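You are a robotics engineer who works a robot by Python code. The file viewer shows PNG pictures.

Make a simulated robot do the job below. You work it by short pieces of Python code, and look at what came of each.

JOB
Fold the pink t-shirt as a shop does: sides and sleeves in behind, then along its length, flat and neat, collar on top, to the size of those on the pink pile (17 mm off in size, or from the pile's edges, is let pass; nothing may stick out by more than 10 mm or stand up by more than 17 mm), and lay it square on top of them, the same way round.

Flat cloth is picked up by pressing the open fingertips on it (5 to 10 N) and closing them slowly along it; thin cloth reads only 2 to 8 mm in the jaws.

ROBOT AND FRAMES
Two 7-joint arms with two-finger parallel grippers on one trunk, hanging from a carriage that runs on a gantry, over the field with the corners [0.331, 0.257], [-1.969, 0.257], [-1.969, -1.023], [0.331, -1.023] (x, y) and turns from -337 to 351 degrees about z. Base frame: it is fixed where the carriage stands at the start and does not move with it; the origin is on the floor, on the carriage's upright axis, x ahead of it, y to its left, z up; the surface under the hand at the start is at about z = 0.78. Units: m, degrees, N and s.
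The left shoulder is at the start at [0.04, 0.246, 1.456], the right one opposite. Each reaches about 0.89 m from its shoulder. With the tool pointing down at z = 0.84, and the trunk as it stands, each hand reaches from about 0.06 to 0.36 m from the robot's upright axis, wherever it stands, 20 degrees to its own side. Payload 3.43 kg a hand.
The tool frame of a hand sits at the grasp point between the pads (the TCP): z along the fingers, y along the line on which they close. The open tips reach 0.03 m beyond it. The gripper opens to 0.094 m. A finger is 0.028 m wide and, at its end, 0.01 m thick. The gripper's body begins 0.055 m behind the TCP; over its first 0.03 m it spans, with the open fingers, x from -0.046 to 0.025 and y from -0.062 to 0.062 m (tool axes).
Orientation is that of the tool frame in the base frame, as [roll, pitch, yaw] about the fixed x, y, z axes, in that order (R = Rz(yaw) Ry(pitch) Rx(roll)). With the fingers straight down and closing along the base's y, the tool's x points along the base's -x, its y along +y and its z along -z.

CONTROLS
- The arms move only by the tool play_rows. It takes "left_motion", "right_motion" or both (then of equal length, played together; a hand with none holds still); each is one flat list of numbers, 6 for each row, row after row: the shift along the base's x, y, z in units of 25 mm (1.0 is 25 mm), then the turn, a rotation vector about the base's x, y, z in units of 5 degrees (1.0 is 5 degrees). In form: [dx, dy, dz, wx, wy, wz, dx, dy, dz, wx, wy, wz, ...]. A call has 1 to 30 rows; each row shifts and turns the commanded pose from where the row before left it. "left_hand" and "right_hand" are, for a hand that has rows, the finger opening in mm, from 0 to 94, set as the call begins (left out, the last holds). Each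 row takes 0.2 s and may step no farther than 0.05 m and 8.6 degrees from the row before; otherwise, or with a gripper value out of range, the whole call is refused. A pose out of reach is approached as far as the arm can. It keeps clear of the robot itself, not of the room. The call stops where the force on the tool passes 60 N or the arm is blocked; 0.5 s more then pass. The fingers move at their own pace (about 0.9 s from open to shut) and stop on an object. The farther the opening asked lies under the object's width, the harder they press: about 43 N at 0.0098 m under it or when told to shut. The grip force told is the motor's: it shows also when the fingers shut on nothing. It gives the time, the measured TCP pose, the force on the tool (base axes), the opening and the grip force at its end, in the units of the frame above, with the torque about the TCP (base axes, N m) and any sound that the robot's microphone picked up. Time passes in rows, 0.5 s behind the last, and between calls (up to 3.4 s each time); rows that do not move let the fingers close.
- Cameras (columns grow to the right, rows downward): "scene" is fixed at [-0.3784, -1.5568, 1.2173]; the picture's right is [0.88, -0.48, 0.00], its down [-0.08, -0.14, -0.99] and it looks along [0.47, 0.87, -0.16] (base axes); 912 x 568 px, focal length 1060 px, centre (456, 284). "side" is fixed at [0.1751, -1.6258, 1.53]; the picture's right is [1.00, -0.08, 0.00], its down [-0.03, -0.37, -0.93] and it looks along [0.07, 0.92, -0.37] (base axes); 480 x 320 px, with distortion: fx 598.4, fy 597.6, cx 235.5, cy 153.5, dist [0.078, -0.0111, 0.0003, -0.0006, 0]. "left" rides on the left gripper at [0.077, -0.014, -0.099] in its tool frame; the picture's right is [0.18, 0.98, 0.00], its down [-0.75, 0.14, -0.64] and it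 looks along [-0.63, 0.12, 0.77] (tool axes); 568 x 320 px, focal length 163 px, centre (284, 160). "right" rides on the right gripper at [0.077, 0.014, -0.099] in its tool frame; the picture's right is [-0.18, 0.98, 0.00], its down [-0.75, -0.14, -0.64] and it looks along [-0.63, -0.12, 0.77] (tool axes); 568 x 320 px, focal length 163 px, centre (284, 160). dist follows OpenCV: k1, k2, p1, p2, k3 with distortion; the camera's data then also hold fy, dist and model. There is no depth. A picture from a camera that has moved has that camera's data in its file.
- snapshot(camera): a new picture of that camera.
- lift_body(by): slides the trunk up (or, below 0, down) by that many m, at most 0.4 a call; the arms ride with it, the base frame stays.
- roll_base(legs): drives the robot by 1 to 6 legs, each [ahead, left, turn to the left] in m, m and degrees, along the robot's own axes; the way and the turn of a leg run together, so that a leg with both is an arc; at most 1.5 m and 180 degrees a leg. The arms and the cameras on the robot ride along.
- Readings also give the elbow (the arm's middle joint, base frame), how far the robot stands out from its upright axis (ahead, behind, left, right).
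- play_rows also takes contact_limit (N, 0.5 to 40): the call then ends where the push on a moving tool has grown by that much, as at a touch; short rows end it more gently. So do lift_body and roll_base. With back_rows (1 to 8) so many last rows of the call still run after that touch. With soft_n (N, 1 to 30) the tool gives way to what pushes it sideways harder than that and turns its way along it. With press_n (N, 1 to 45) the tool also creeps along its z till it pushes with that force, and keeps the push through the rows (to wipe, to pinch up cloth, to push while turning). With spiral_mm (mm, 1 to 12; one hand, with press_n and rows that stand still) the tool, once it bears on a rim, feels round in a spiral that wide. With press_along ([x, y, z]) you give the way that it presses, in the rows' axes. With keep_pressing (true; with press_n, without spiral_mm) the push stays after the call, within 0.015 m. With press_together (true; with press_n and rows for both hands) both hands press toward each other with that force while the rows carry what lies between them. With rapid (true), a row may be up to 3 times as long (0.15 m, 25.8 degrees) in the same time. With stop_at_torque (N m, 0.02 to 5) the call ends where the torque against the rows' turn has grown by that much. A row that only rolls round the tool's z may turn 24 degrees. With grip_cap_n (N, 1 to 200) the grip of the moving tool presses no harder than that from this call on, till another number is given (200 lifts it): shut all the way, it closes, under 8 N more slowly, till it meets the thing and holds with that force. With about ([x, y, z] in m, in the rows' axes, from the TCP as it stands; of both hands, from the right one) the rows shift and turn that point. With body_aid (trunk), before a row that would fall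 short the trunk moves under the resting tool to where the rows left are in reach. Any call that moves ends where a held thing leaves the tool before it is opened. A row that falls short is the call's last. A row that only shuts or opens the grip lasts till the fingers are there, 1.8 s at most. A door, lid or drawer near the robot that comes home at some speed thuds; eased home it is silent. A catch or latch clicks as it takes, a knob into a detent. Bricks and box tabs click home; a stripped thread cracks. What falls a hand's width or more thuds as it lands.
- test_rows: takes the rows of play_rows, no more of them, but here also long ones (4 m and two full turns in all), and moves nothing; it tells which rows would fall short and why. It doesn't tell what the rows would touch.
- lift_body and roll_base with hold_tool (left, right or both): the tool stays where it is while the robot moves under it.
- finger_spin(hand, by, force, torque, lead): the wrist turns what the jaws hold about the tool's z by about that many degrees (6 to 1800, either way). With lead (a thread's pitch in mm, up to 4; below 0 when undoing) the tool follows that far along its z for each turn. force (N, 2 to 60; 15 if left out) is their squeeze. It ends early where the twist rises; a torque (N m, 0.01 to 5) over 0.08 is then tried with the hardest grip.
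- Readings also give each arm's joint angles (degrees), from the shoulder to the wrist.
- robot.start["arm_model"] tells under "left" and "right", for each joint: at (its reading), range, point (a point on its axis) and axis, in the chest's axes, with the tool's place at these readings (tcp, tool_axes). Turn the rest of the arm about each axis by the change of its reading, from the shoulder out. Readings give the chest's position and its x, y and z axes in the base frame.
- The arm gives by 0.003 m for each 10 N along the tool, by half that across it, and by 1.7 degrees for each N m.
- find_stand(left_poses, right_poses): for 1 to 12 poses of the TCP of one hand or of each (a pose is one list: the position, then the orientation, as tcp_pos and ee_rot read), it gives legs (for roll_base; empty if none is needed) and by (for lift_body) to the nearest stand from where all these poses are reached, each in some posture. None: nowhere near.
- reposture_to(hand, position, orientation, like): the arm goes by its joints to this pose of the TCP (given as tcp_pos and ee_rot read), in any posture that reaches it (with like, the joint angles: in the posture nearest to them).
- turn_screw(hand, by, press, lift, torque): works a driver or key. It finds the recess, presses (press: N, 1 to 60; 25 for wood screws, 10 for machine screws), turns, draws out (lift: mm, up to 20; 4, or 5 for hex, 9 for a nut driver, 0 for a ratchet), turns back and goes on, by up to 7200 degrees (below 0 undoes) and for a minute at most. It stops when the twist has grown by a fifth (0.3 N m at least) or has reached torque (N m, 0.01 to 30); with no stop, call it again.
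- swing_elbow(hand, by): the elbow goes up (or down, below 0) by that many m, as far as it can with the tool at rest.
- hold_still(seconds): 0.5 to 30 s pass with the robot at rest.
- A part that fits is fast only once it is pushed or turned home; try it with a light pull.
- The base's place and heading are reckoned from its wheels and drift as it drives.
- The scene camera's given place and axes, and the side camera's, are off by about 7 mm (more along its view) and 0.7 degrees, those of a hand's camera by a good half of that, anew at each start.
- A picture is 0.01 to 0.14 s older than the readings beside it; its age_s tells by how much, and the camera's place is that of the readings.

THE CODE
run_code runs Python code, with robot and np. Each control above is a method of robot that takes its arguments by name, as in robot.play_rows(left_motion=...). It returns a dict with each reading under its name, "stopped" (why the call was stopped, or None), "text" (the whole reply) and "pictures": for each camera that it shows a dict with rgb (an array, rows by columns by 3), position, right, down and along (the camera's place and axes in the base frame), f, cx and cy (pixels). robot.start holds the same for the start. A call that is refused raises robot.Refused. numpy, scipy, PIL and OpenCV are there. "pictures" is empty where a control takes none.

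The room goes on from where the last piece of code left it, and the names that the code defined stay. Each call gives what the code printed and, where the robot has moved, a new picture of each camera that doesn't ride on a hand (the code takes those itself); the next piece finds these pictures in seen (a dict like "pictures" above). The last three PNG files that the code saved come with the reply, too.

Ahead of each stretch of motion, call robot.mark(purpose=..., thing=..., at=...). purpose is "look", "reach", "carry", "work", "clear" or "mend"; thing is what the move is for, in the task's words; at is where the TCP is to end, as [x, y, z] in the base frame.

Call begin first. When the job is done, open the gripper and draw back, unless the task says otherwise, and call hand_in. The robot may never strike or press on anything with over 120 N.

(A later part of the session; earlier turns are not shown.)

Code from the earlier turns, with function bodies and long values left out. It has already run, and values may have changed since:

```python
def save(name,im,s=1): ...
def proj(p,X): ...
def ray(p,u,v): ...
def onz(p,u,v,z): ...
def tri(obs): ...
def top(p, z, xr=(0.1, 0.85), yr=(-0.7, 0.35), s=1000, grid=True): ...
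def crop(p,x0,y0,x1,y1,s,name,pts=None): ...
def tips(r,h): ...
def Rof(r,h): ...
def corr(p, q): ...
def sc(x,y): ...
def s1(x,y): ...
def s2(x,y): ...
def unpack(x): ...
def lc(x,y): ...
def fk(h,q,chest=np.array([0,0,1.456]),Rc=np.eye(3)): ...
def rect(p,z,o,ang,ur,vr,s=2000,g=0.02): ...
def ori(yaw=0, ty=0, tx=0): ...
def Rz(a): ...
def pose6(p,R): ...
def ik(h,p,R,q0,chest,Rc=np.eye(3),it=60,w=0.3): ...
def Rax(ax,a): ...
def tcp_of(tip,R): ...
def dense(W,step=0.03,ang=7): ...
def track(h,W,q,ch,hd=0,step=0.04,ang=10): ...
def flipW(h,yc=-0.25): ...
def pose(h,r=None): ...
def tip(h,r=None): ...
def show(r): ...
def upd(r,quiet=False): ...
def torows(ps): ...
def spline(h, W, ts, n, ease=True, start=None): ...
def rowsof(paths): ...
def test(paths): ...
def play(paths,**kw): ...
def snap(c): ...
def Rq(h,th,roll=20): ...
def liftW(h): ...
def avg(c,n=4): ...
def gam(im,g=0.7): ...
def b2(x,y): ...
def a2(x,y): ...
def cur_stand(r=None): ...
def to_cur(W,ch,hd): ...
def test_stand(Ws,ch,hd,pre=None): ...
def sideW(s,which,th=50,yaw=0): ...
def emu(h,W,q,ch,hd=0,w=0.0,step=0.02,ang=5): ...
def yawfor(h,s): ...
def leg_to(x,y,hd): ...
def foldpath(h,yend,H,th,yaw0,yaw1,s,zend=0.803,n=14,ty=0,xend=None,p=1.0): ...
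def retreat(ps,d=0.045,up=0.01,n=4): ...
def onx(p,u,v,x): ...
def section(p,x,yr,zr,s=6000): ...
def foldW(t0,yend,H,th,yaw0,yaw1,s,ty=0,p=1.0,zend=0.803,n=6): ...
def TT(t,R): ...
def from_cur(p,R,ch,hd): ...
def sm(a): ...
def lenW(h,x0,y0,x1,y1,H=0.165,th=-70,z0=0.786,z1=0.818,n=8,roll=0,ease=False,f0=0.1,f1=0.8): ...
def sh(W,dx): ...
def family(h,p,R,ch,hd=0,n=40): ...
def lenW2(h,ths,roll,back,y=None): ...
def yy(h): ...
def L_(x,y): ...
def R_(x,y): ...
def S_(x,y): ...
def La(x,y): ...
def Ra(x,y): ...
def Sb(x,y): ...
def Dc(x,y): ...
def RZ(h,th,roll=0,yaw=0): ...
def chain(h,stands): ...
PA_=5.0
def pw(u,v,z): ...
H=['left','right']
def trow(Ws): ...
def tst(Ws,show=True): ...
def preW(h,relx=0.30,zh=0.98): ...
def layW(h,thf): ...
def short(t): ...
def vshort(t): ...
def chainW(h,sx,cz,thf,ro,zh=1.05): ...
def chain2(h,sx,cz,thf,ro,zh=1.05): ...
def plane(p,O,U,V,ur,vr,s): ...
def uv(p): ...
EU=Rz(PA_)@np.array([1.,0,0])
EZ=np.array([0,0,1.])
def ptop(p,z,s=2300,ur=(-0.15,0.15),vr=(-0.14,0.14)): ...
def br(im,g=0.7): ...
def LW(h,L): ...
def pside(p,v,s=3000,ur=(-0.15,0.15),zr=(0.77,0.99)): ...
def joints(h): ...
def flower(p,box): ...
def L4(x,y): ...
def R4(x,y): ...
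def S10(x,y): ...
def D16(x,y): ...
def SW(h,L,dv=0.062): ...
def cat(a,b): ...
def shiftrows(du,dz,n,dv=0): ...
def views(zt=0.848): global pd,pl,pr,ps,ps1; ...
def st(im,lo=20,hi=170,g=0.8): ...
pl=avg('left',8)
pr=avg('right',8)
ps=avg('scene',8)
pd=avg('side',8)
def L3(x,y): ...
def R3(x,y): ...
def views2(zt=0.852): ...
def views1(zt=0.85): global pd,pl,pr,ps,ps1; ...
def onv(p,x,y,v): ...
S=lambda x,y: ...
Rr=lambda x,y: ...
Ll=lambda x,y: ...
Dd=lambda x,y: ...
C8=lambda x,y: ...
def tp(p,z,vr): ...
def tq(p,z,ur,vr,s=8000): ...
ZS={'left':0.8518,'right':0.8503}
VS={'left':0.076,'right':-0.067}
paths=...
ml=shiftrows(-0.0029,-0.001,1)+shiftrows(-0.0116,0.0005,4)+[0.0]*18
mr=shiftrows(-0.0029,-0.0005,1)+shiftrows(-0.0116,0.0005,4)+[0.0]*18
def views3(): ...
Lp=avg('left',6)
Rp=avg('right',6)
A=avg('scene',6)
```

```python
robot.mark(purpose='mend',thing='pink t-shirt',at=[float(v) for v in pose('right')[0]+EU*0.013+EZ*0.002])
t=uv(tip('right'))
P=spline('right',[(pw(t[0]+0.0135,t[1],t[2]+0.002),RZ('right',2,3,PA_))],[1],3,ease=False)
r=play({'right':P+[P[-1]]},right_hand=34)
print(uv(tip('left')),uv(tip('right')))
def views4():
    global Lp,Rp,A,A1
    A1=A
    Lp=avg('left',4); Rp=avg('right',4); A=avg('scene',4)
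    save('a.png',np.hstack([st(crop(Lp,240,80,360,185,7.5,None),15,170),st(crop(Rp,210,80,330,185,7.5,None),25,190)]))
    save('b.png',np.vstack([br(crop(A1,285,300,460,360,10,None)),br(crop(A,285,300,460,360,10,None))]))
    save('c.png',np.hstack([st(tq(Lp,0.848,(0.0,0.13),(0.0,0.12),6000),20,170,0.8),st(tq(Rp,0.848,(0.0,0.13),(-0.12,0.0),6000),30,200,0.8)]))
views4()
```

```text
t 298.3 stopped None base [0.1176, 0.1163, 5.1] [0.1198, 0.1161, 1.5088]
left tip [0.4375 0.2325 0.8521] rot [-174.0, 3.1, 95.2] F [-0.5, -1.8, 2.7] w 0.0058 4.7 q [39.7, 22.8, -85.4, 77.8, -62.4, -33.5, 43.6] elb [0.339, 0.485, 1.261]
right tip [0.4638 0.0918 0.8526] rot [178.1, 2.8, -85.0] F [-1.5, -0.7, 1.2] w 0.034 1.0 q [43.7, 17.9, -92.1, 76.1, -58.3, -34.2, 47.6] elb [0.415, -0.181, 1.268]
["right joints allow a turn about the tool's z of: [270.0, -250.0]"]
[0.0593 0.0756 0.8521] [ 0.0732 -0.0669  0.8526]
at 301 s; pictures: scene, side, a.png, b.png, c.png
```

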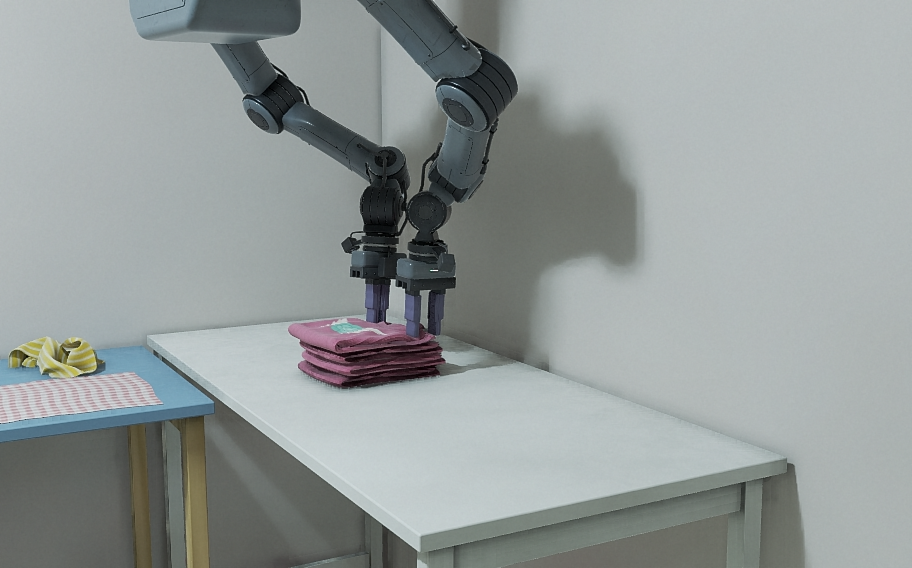

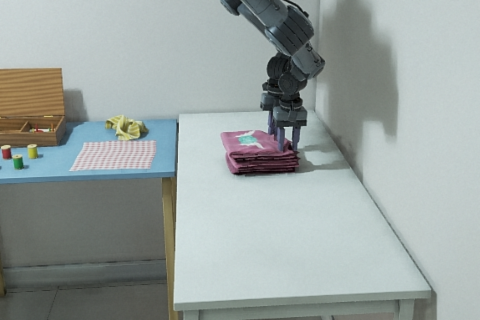

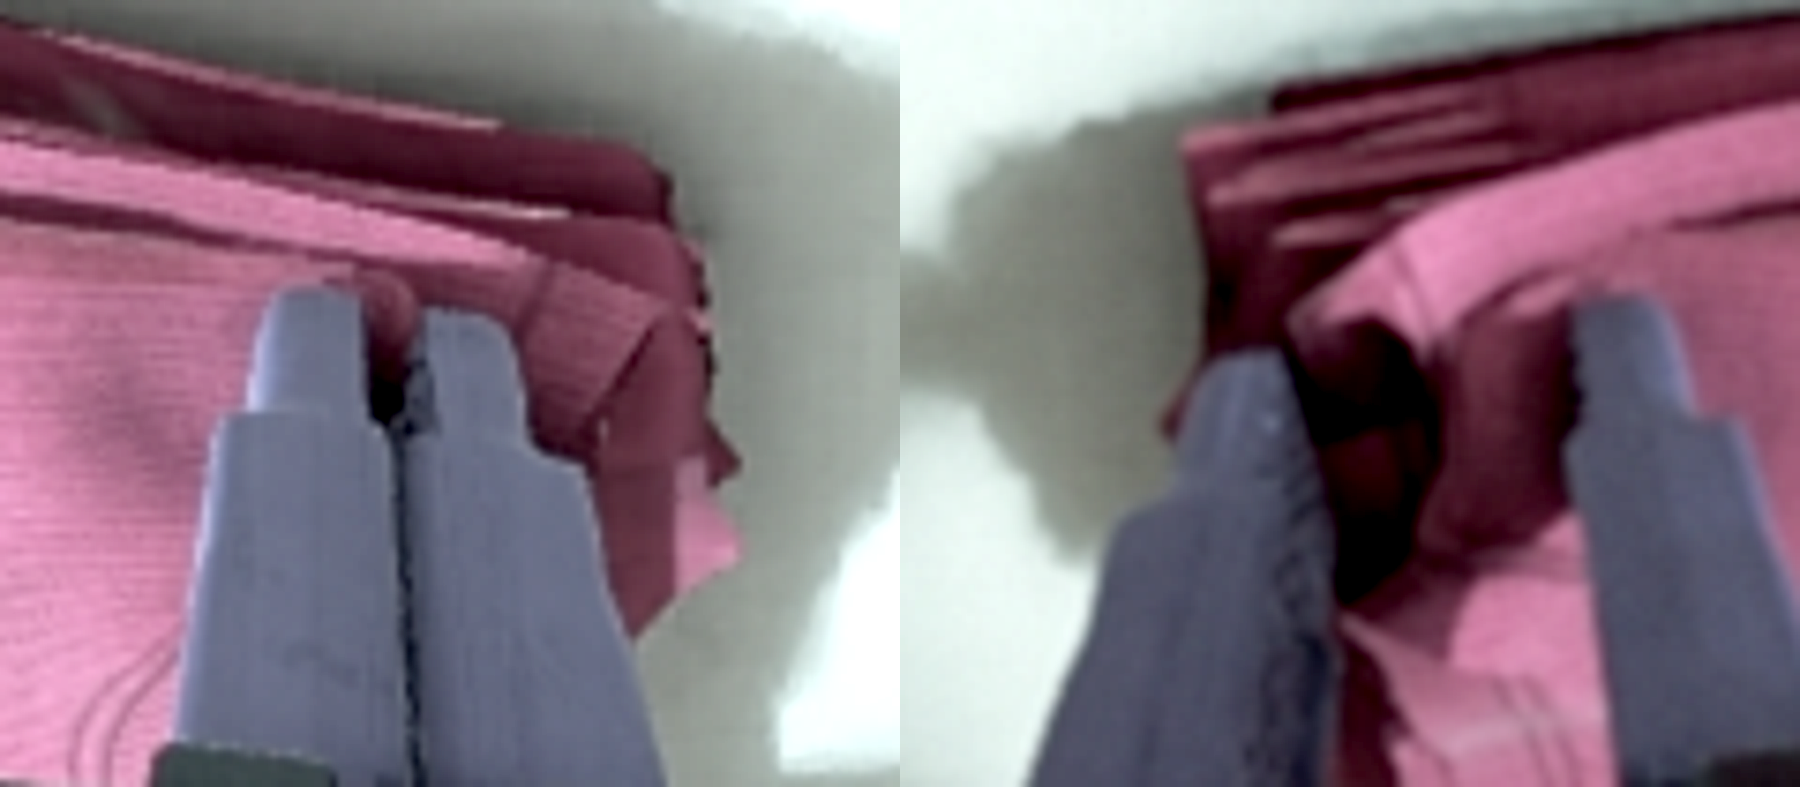

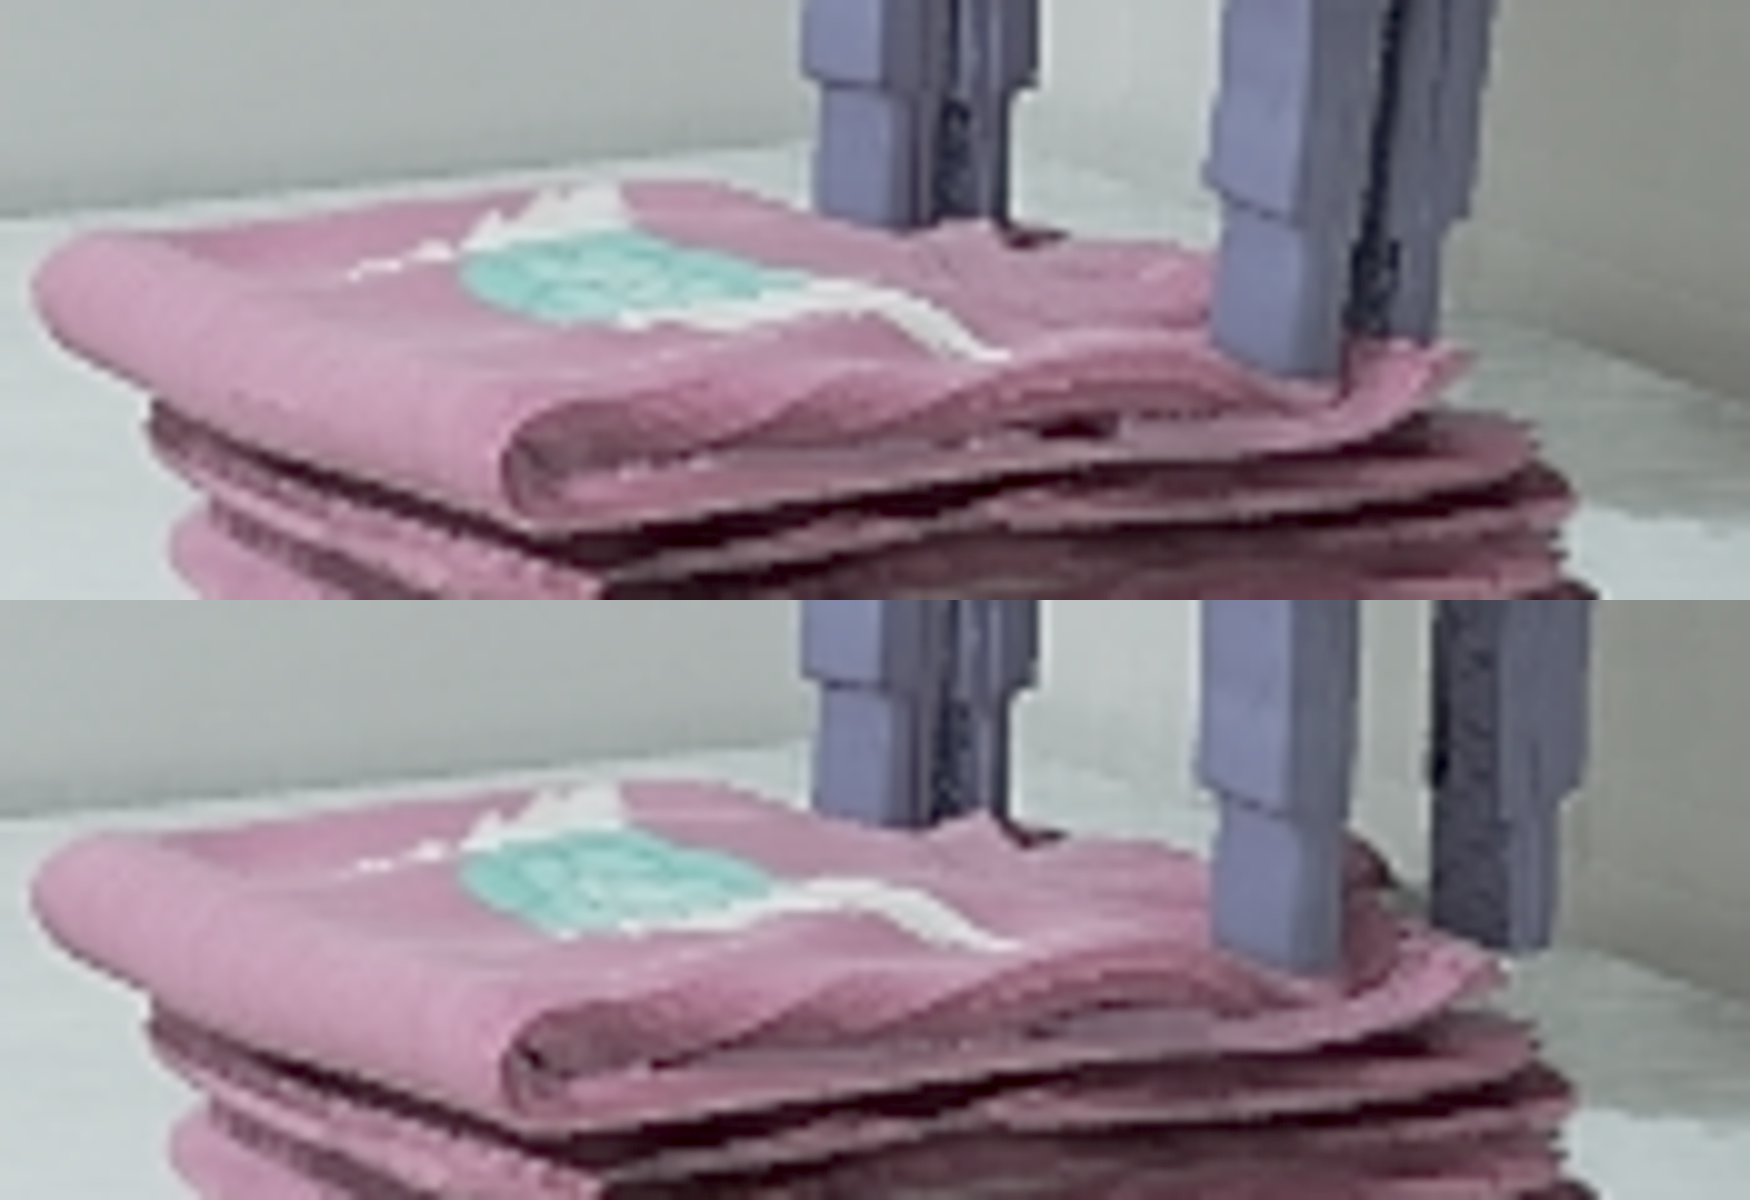

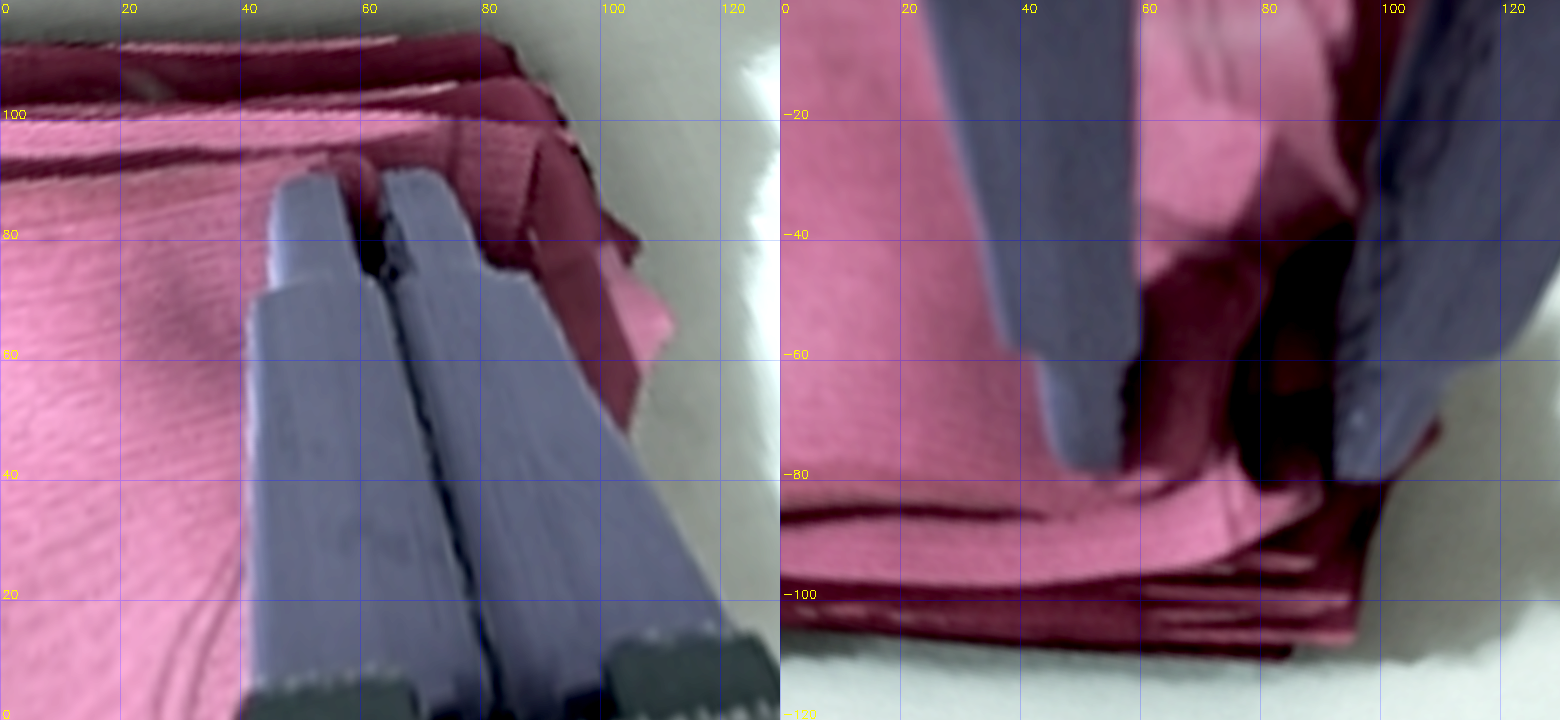

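```python
Rp=avg('right',14); A=avg('scene',10); D=avg('side',10)
save('a.png',st(crop(Rp,235,95,310,185,12,None),8,110,0.6))
save('b.png',st(crop(A,395,315,455,355,26,None),10,170,0.7))
save('c.png',st(crop(D,265,130,310,160,30,None),10,190,0.7))
print(uv(Rp['position']))
```

```text
[ 0.0635 -0.1532  0.979 ]
at 301 s; pictures: a.png, b.png, c.png
```

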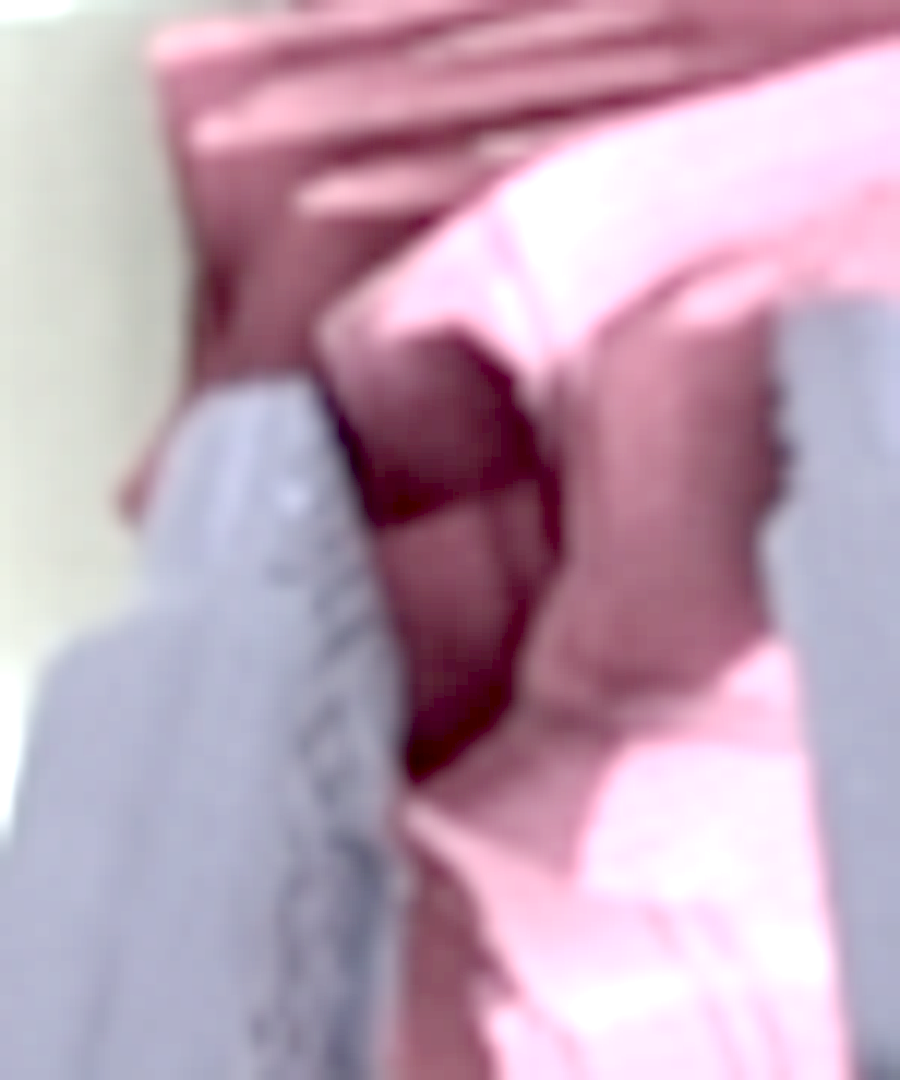

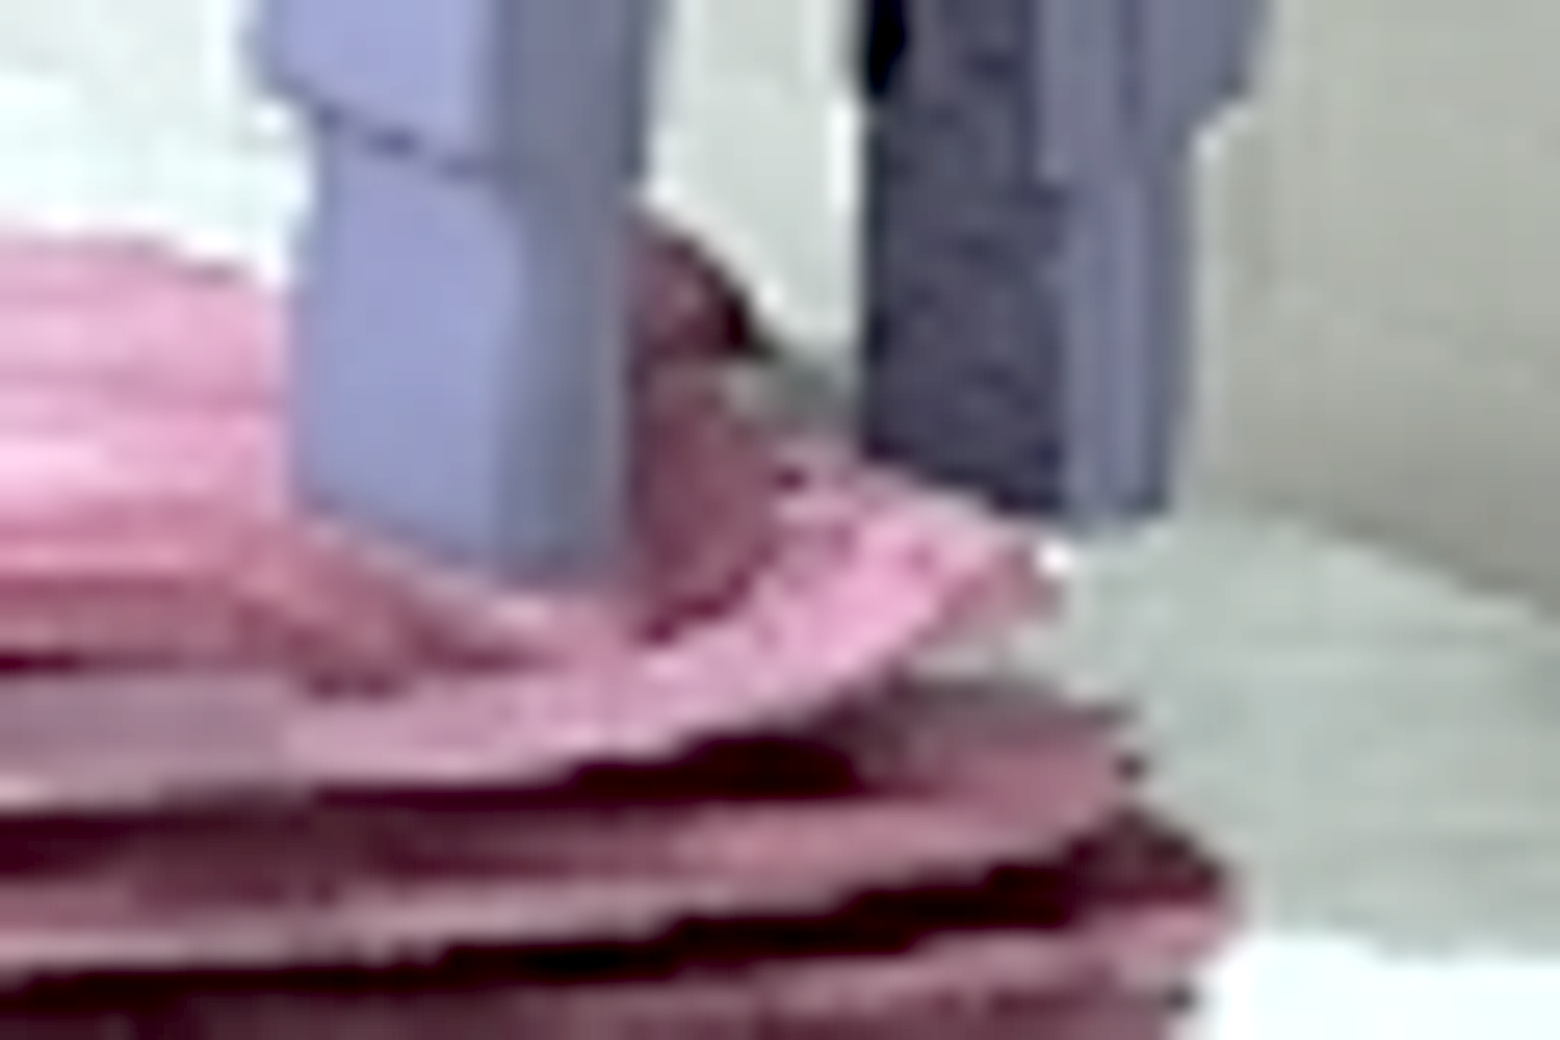

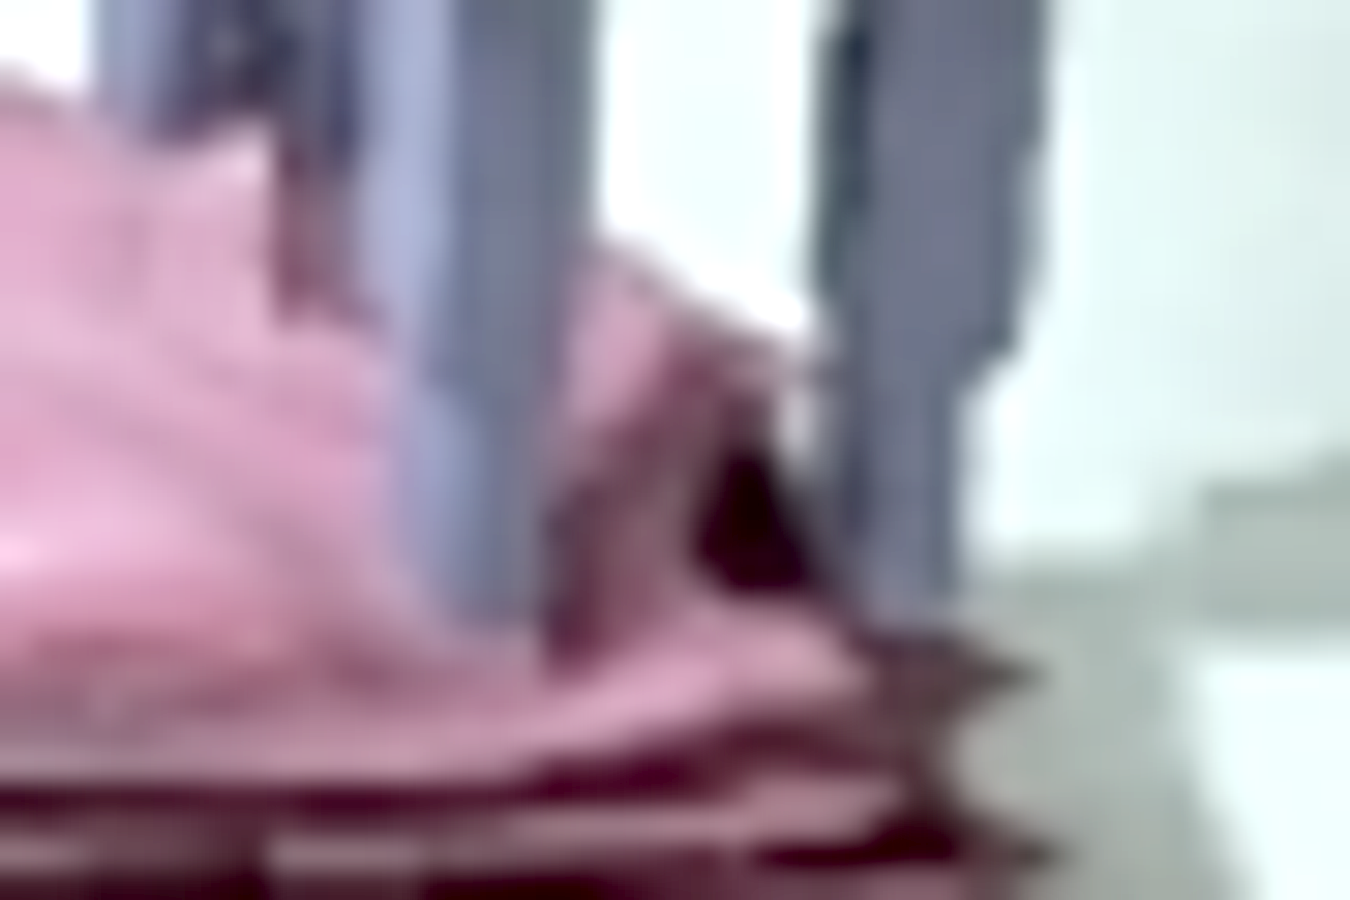

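```python
ml=[0.0]*6+shiftrows(0.005,0.003,3)+shiftrows(0.012,0.004,7,dv=-0.001)
mr=shiftrows(0,-0.0012,1)+shiftrows(0.005,-0.0005,3)+shiftrows(0.012,0,7,dv=-0.002)
robot.mark(purpose='work',thing='pink t-shirt',at=[float(v) for v in pose('left')[0]+EU*0.017+EZ*0.007])
r=upd(robot.play_rows(left_motion=ml,right_motion=mr,left_hand=0,grip_cap_n=15))
print(uv(tip('left')),uv(tip('right')))
views4()
```

```text
t 303.2 stopped None base [0.1176, 0.1163, 5.1] [0.1198, 0.1161, 1.5088]
left tip [0.454  0.2331 0.8591] rot [-173.7, 3.1, 95.2] F [-0.4, -1.0, 0.3] w 0.0029 15.1 q [41.2, 21.9, -84.4, 75.8, -64.0, -32.2, 43.2] elb [0.347, 0.48, 1.265]
right tip [0.4806 0.0917 0.851 ] rot [178.0, 2.8, -85.0] F [-1.6, 0.3, 1.5] w 0.034 0.8 q [44.5, 16.9, -91.6, 72.8, -58.2, -32.4, 45.6] elb [0.419, -0.174, 1.271]
["left joints allow a turn about the tool's z of: [250.0, -280.0]", "right joints allow a turn about the tool's z of: [270.0, -250.0]"]
[0.0758 0.0748 0.8591] [ 0.09   -0.0684  0.851 ]
at 306 s; pictures: scene, side, a.png, b.png, c.png
```

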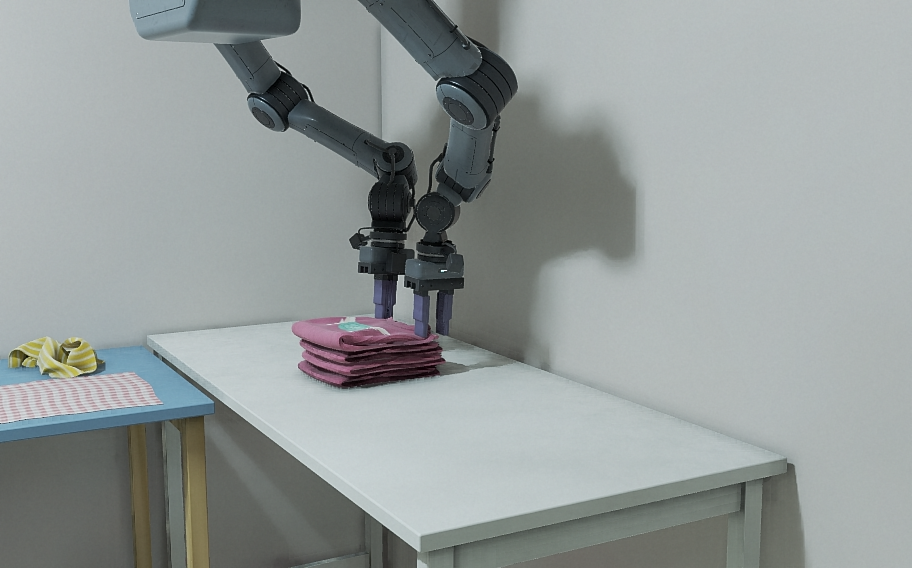

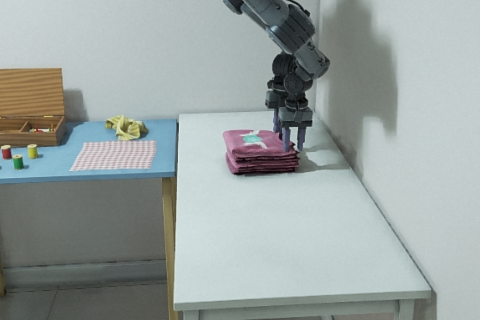

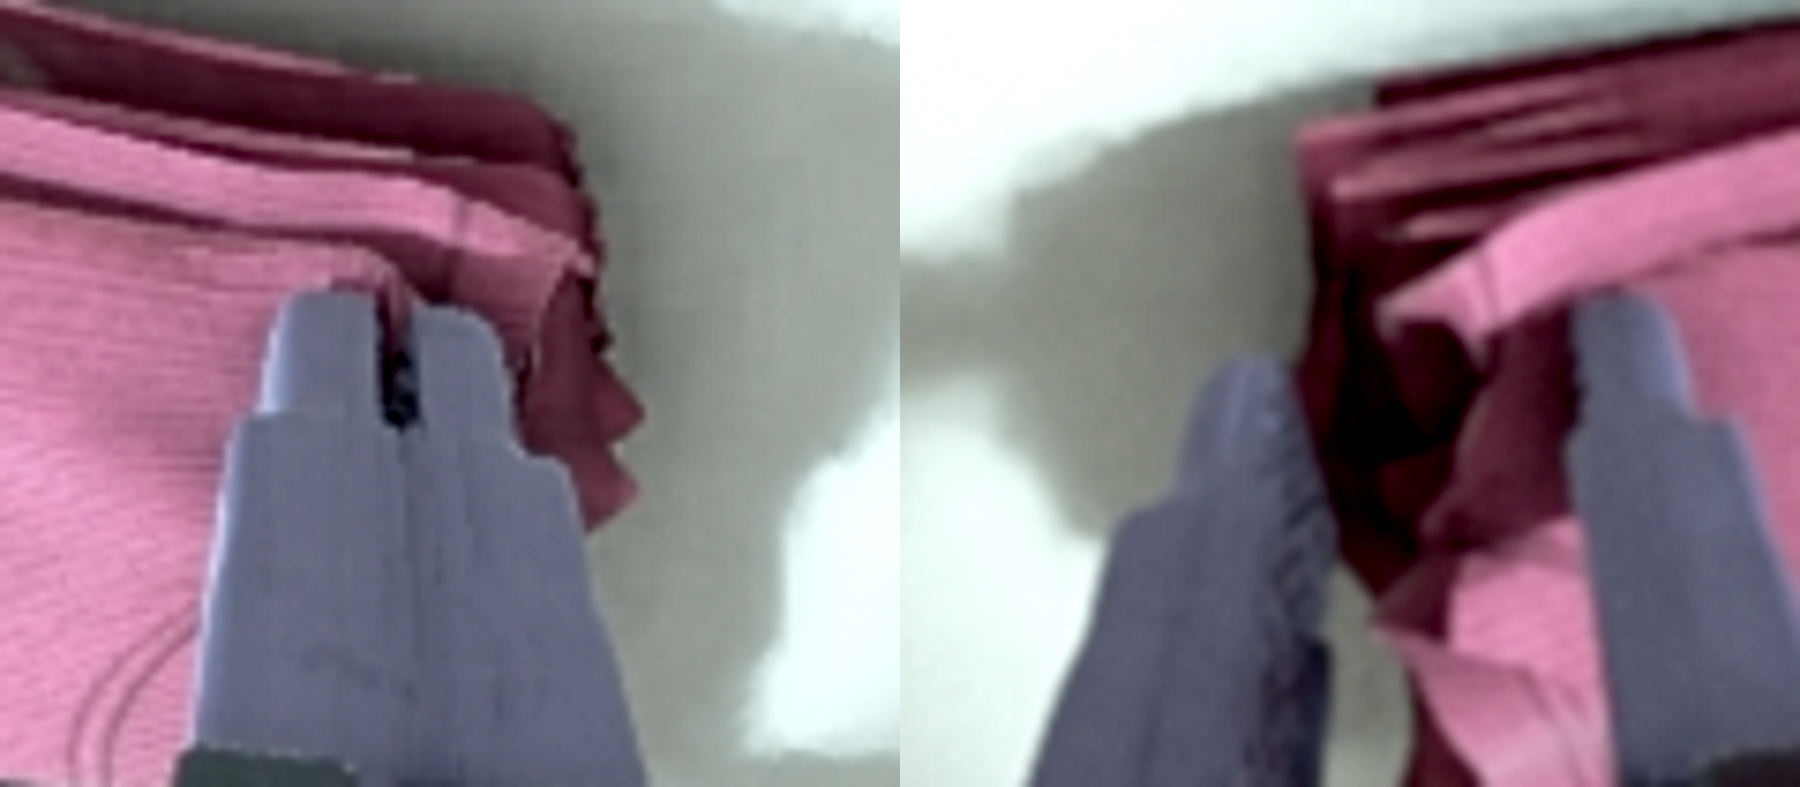

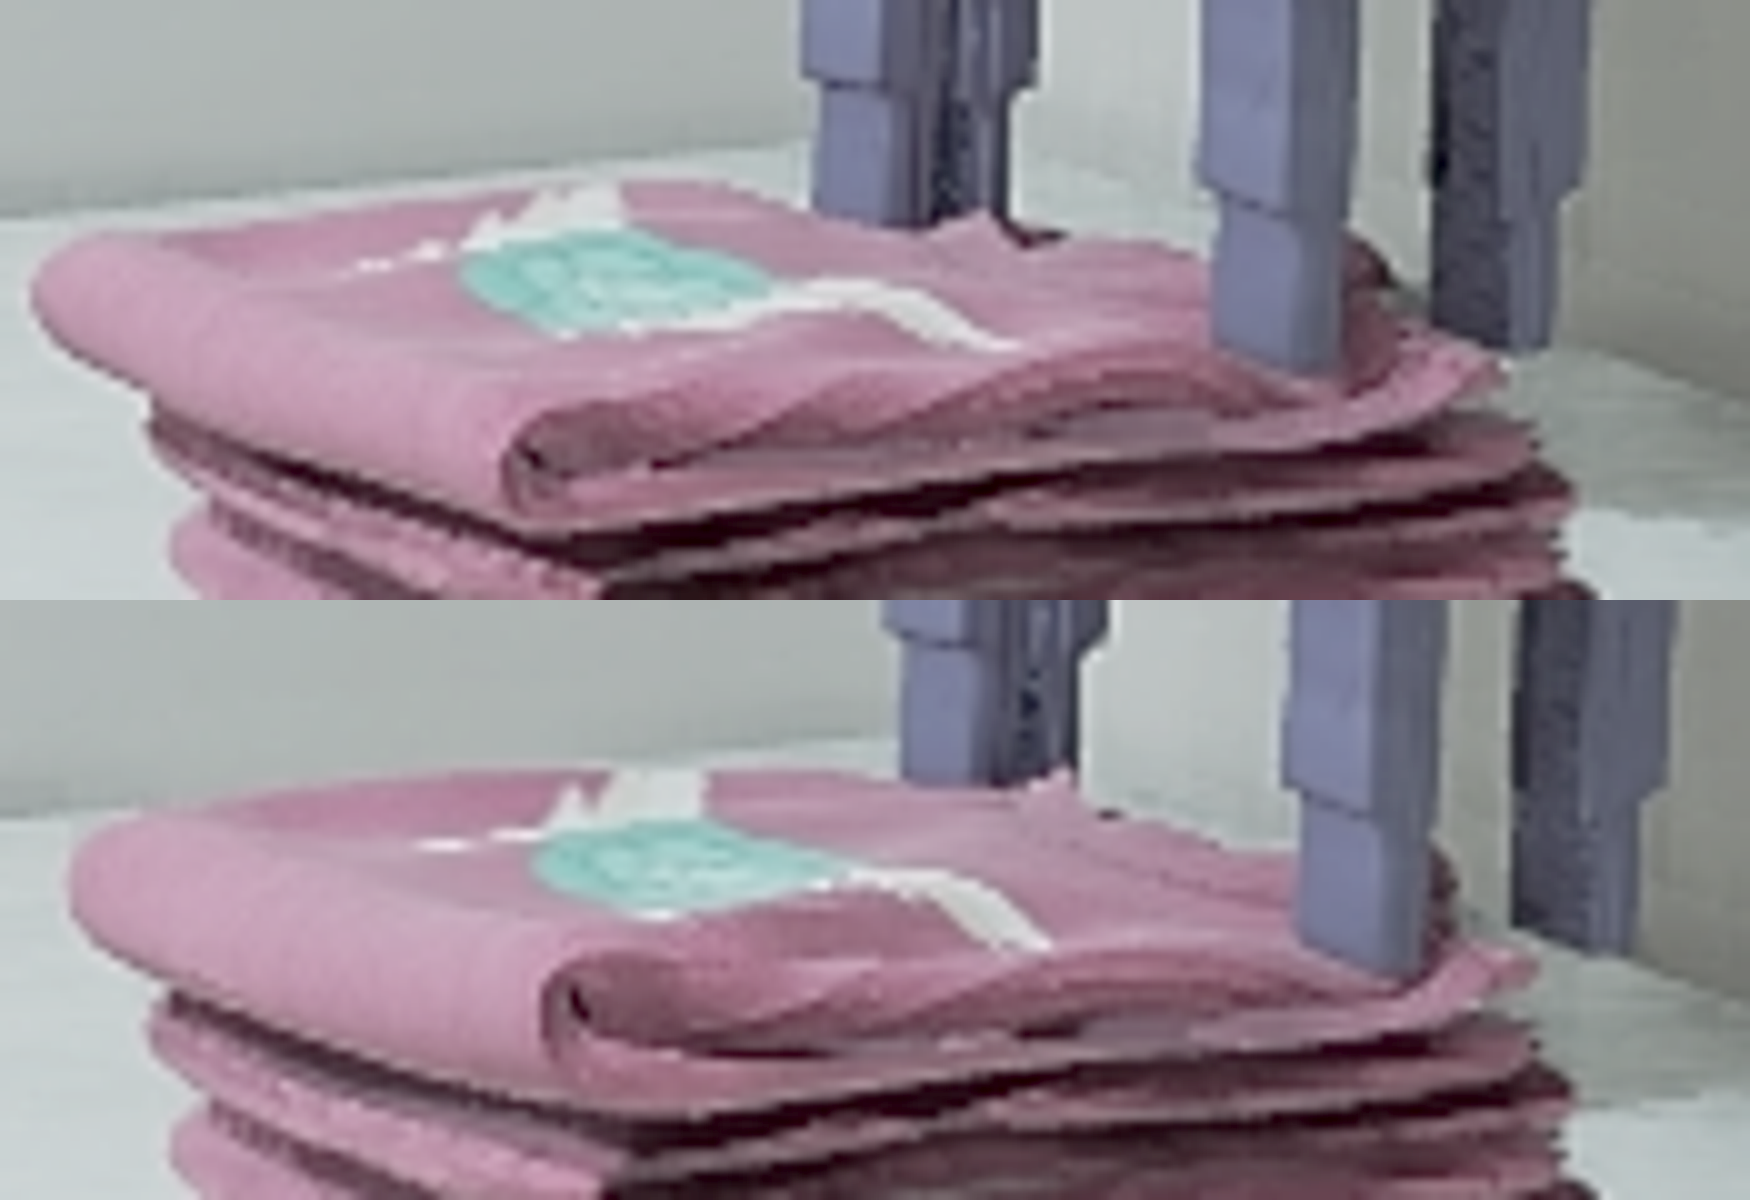

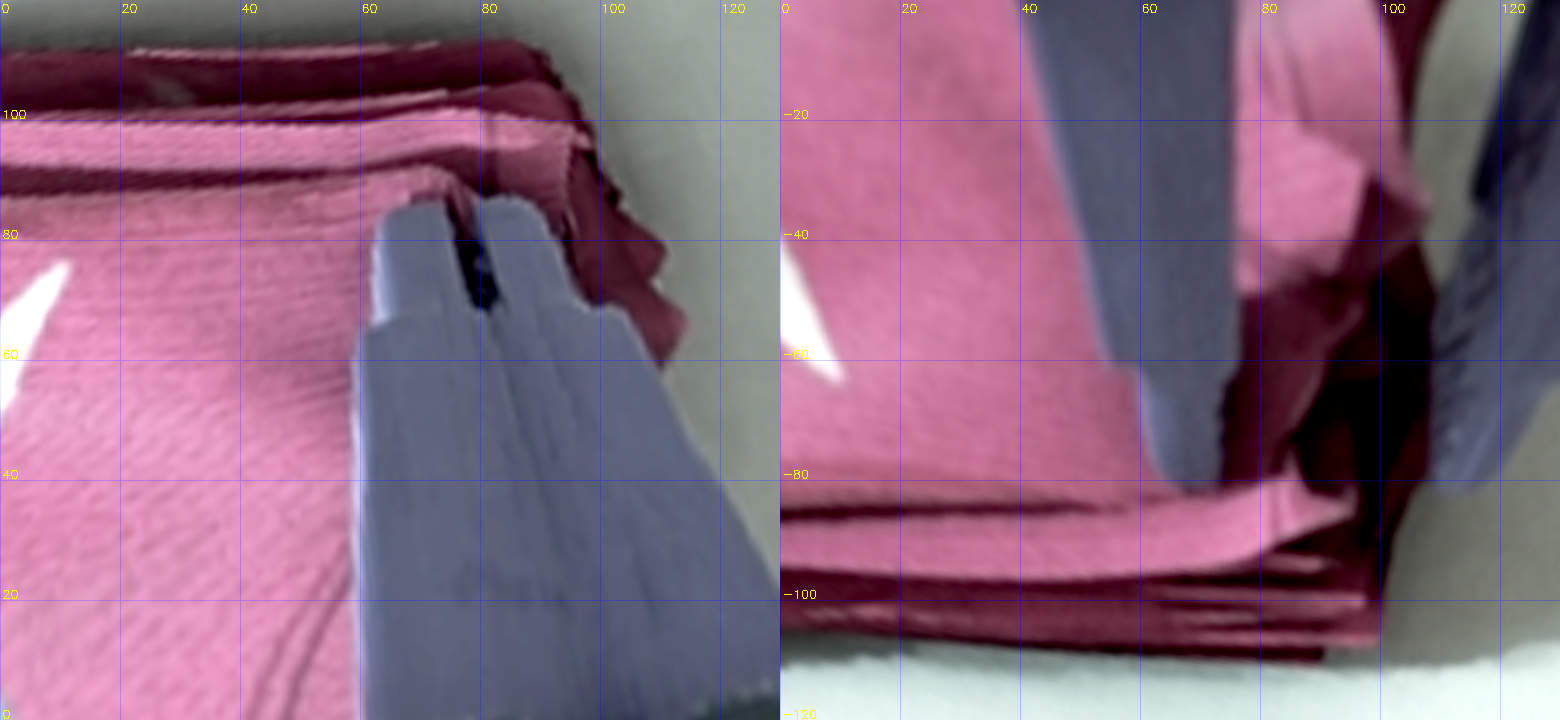

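```python
t=uv(tip('right')); R0=pose('right')[1]
P=spline('right',[(pw(t[0]+0.004,t[1],0.866),R0),(pw(t[0]+0.008,t[1]-0.002,0.893),RZ('right',12,3,PA_))],[0.45,1],7)
if test({'right':P}):
    robot.mark(purpose='mend',thing='pink t-shirt',at=[float(v) for v in P[-1][0]])
    r=play({'right':P})
    views4()
    save('a.png',st(crop(Rp,225,95,335,195,10,None),8,150,0.65))
```

```text
every row is in reach
t 307.7 stopped None base [0.1176, 0.1163, 5.1] [0.1198, 0.1161, 1.5088]
left tip [0.454 0.233 0.859] rot [-173.8, 3.1, 95.2] F [0.2, -1.2, 0.9] w 0.0029 14.3 q [41.1, 21.9, -84.4, 75.8, -64.0, -32.2, 43.2] elb [0.346, 0.48, 1.265]
right tip [0.489  0.0901 0.8928] rot [168.3, 3.2, -86.0] F [-1.0, -0.7, 0.3] w 0.0338 0.0 q [48.3, 15.0, -86.1, 68.8, -71.9, -22.9, 48.5] elb [0.436, -0.162, 1.287]
["right joints allow a turn about the tool's z of: [130.0, -250.0]"]
at 308 s; pictures: scene, side, b.png, c.png, a.png
```

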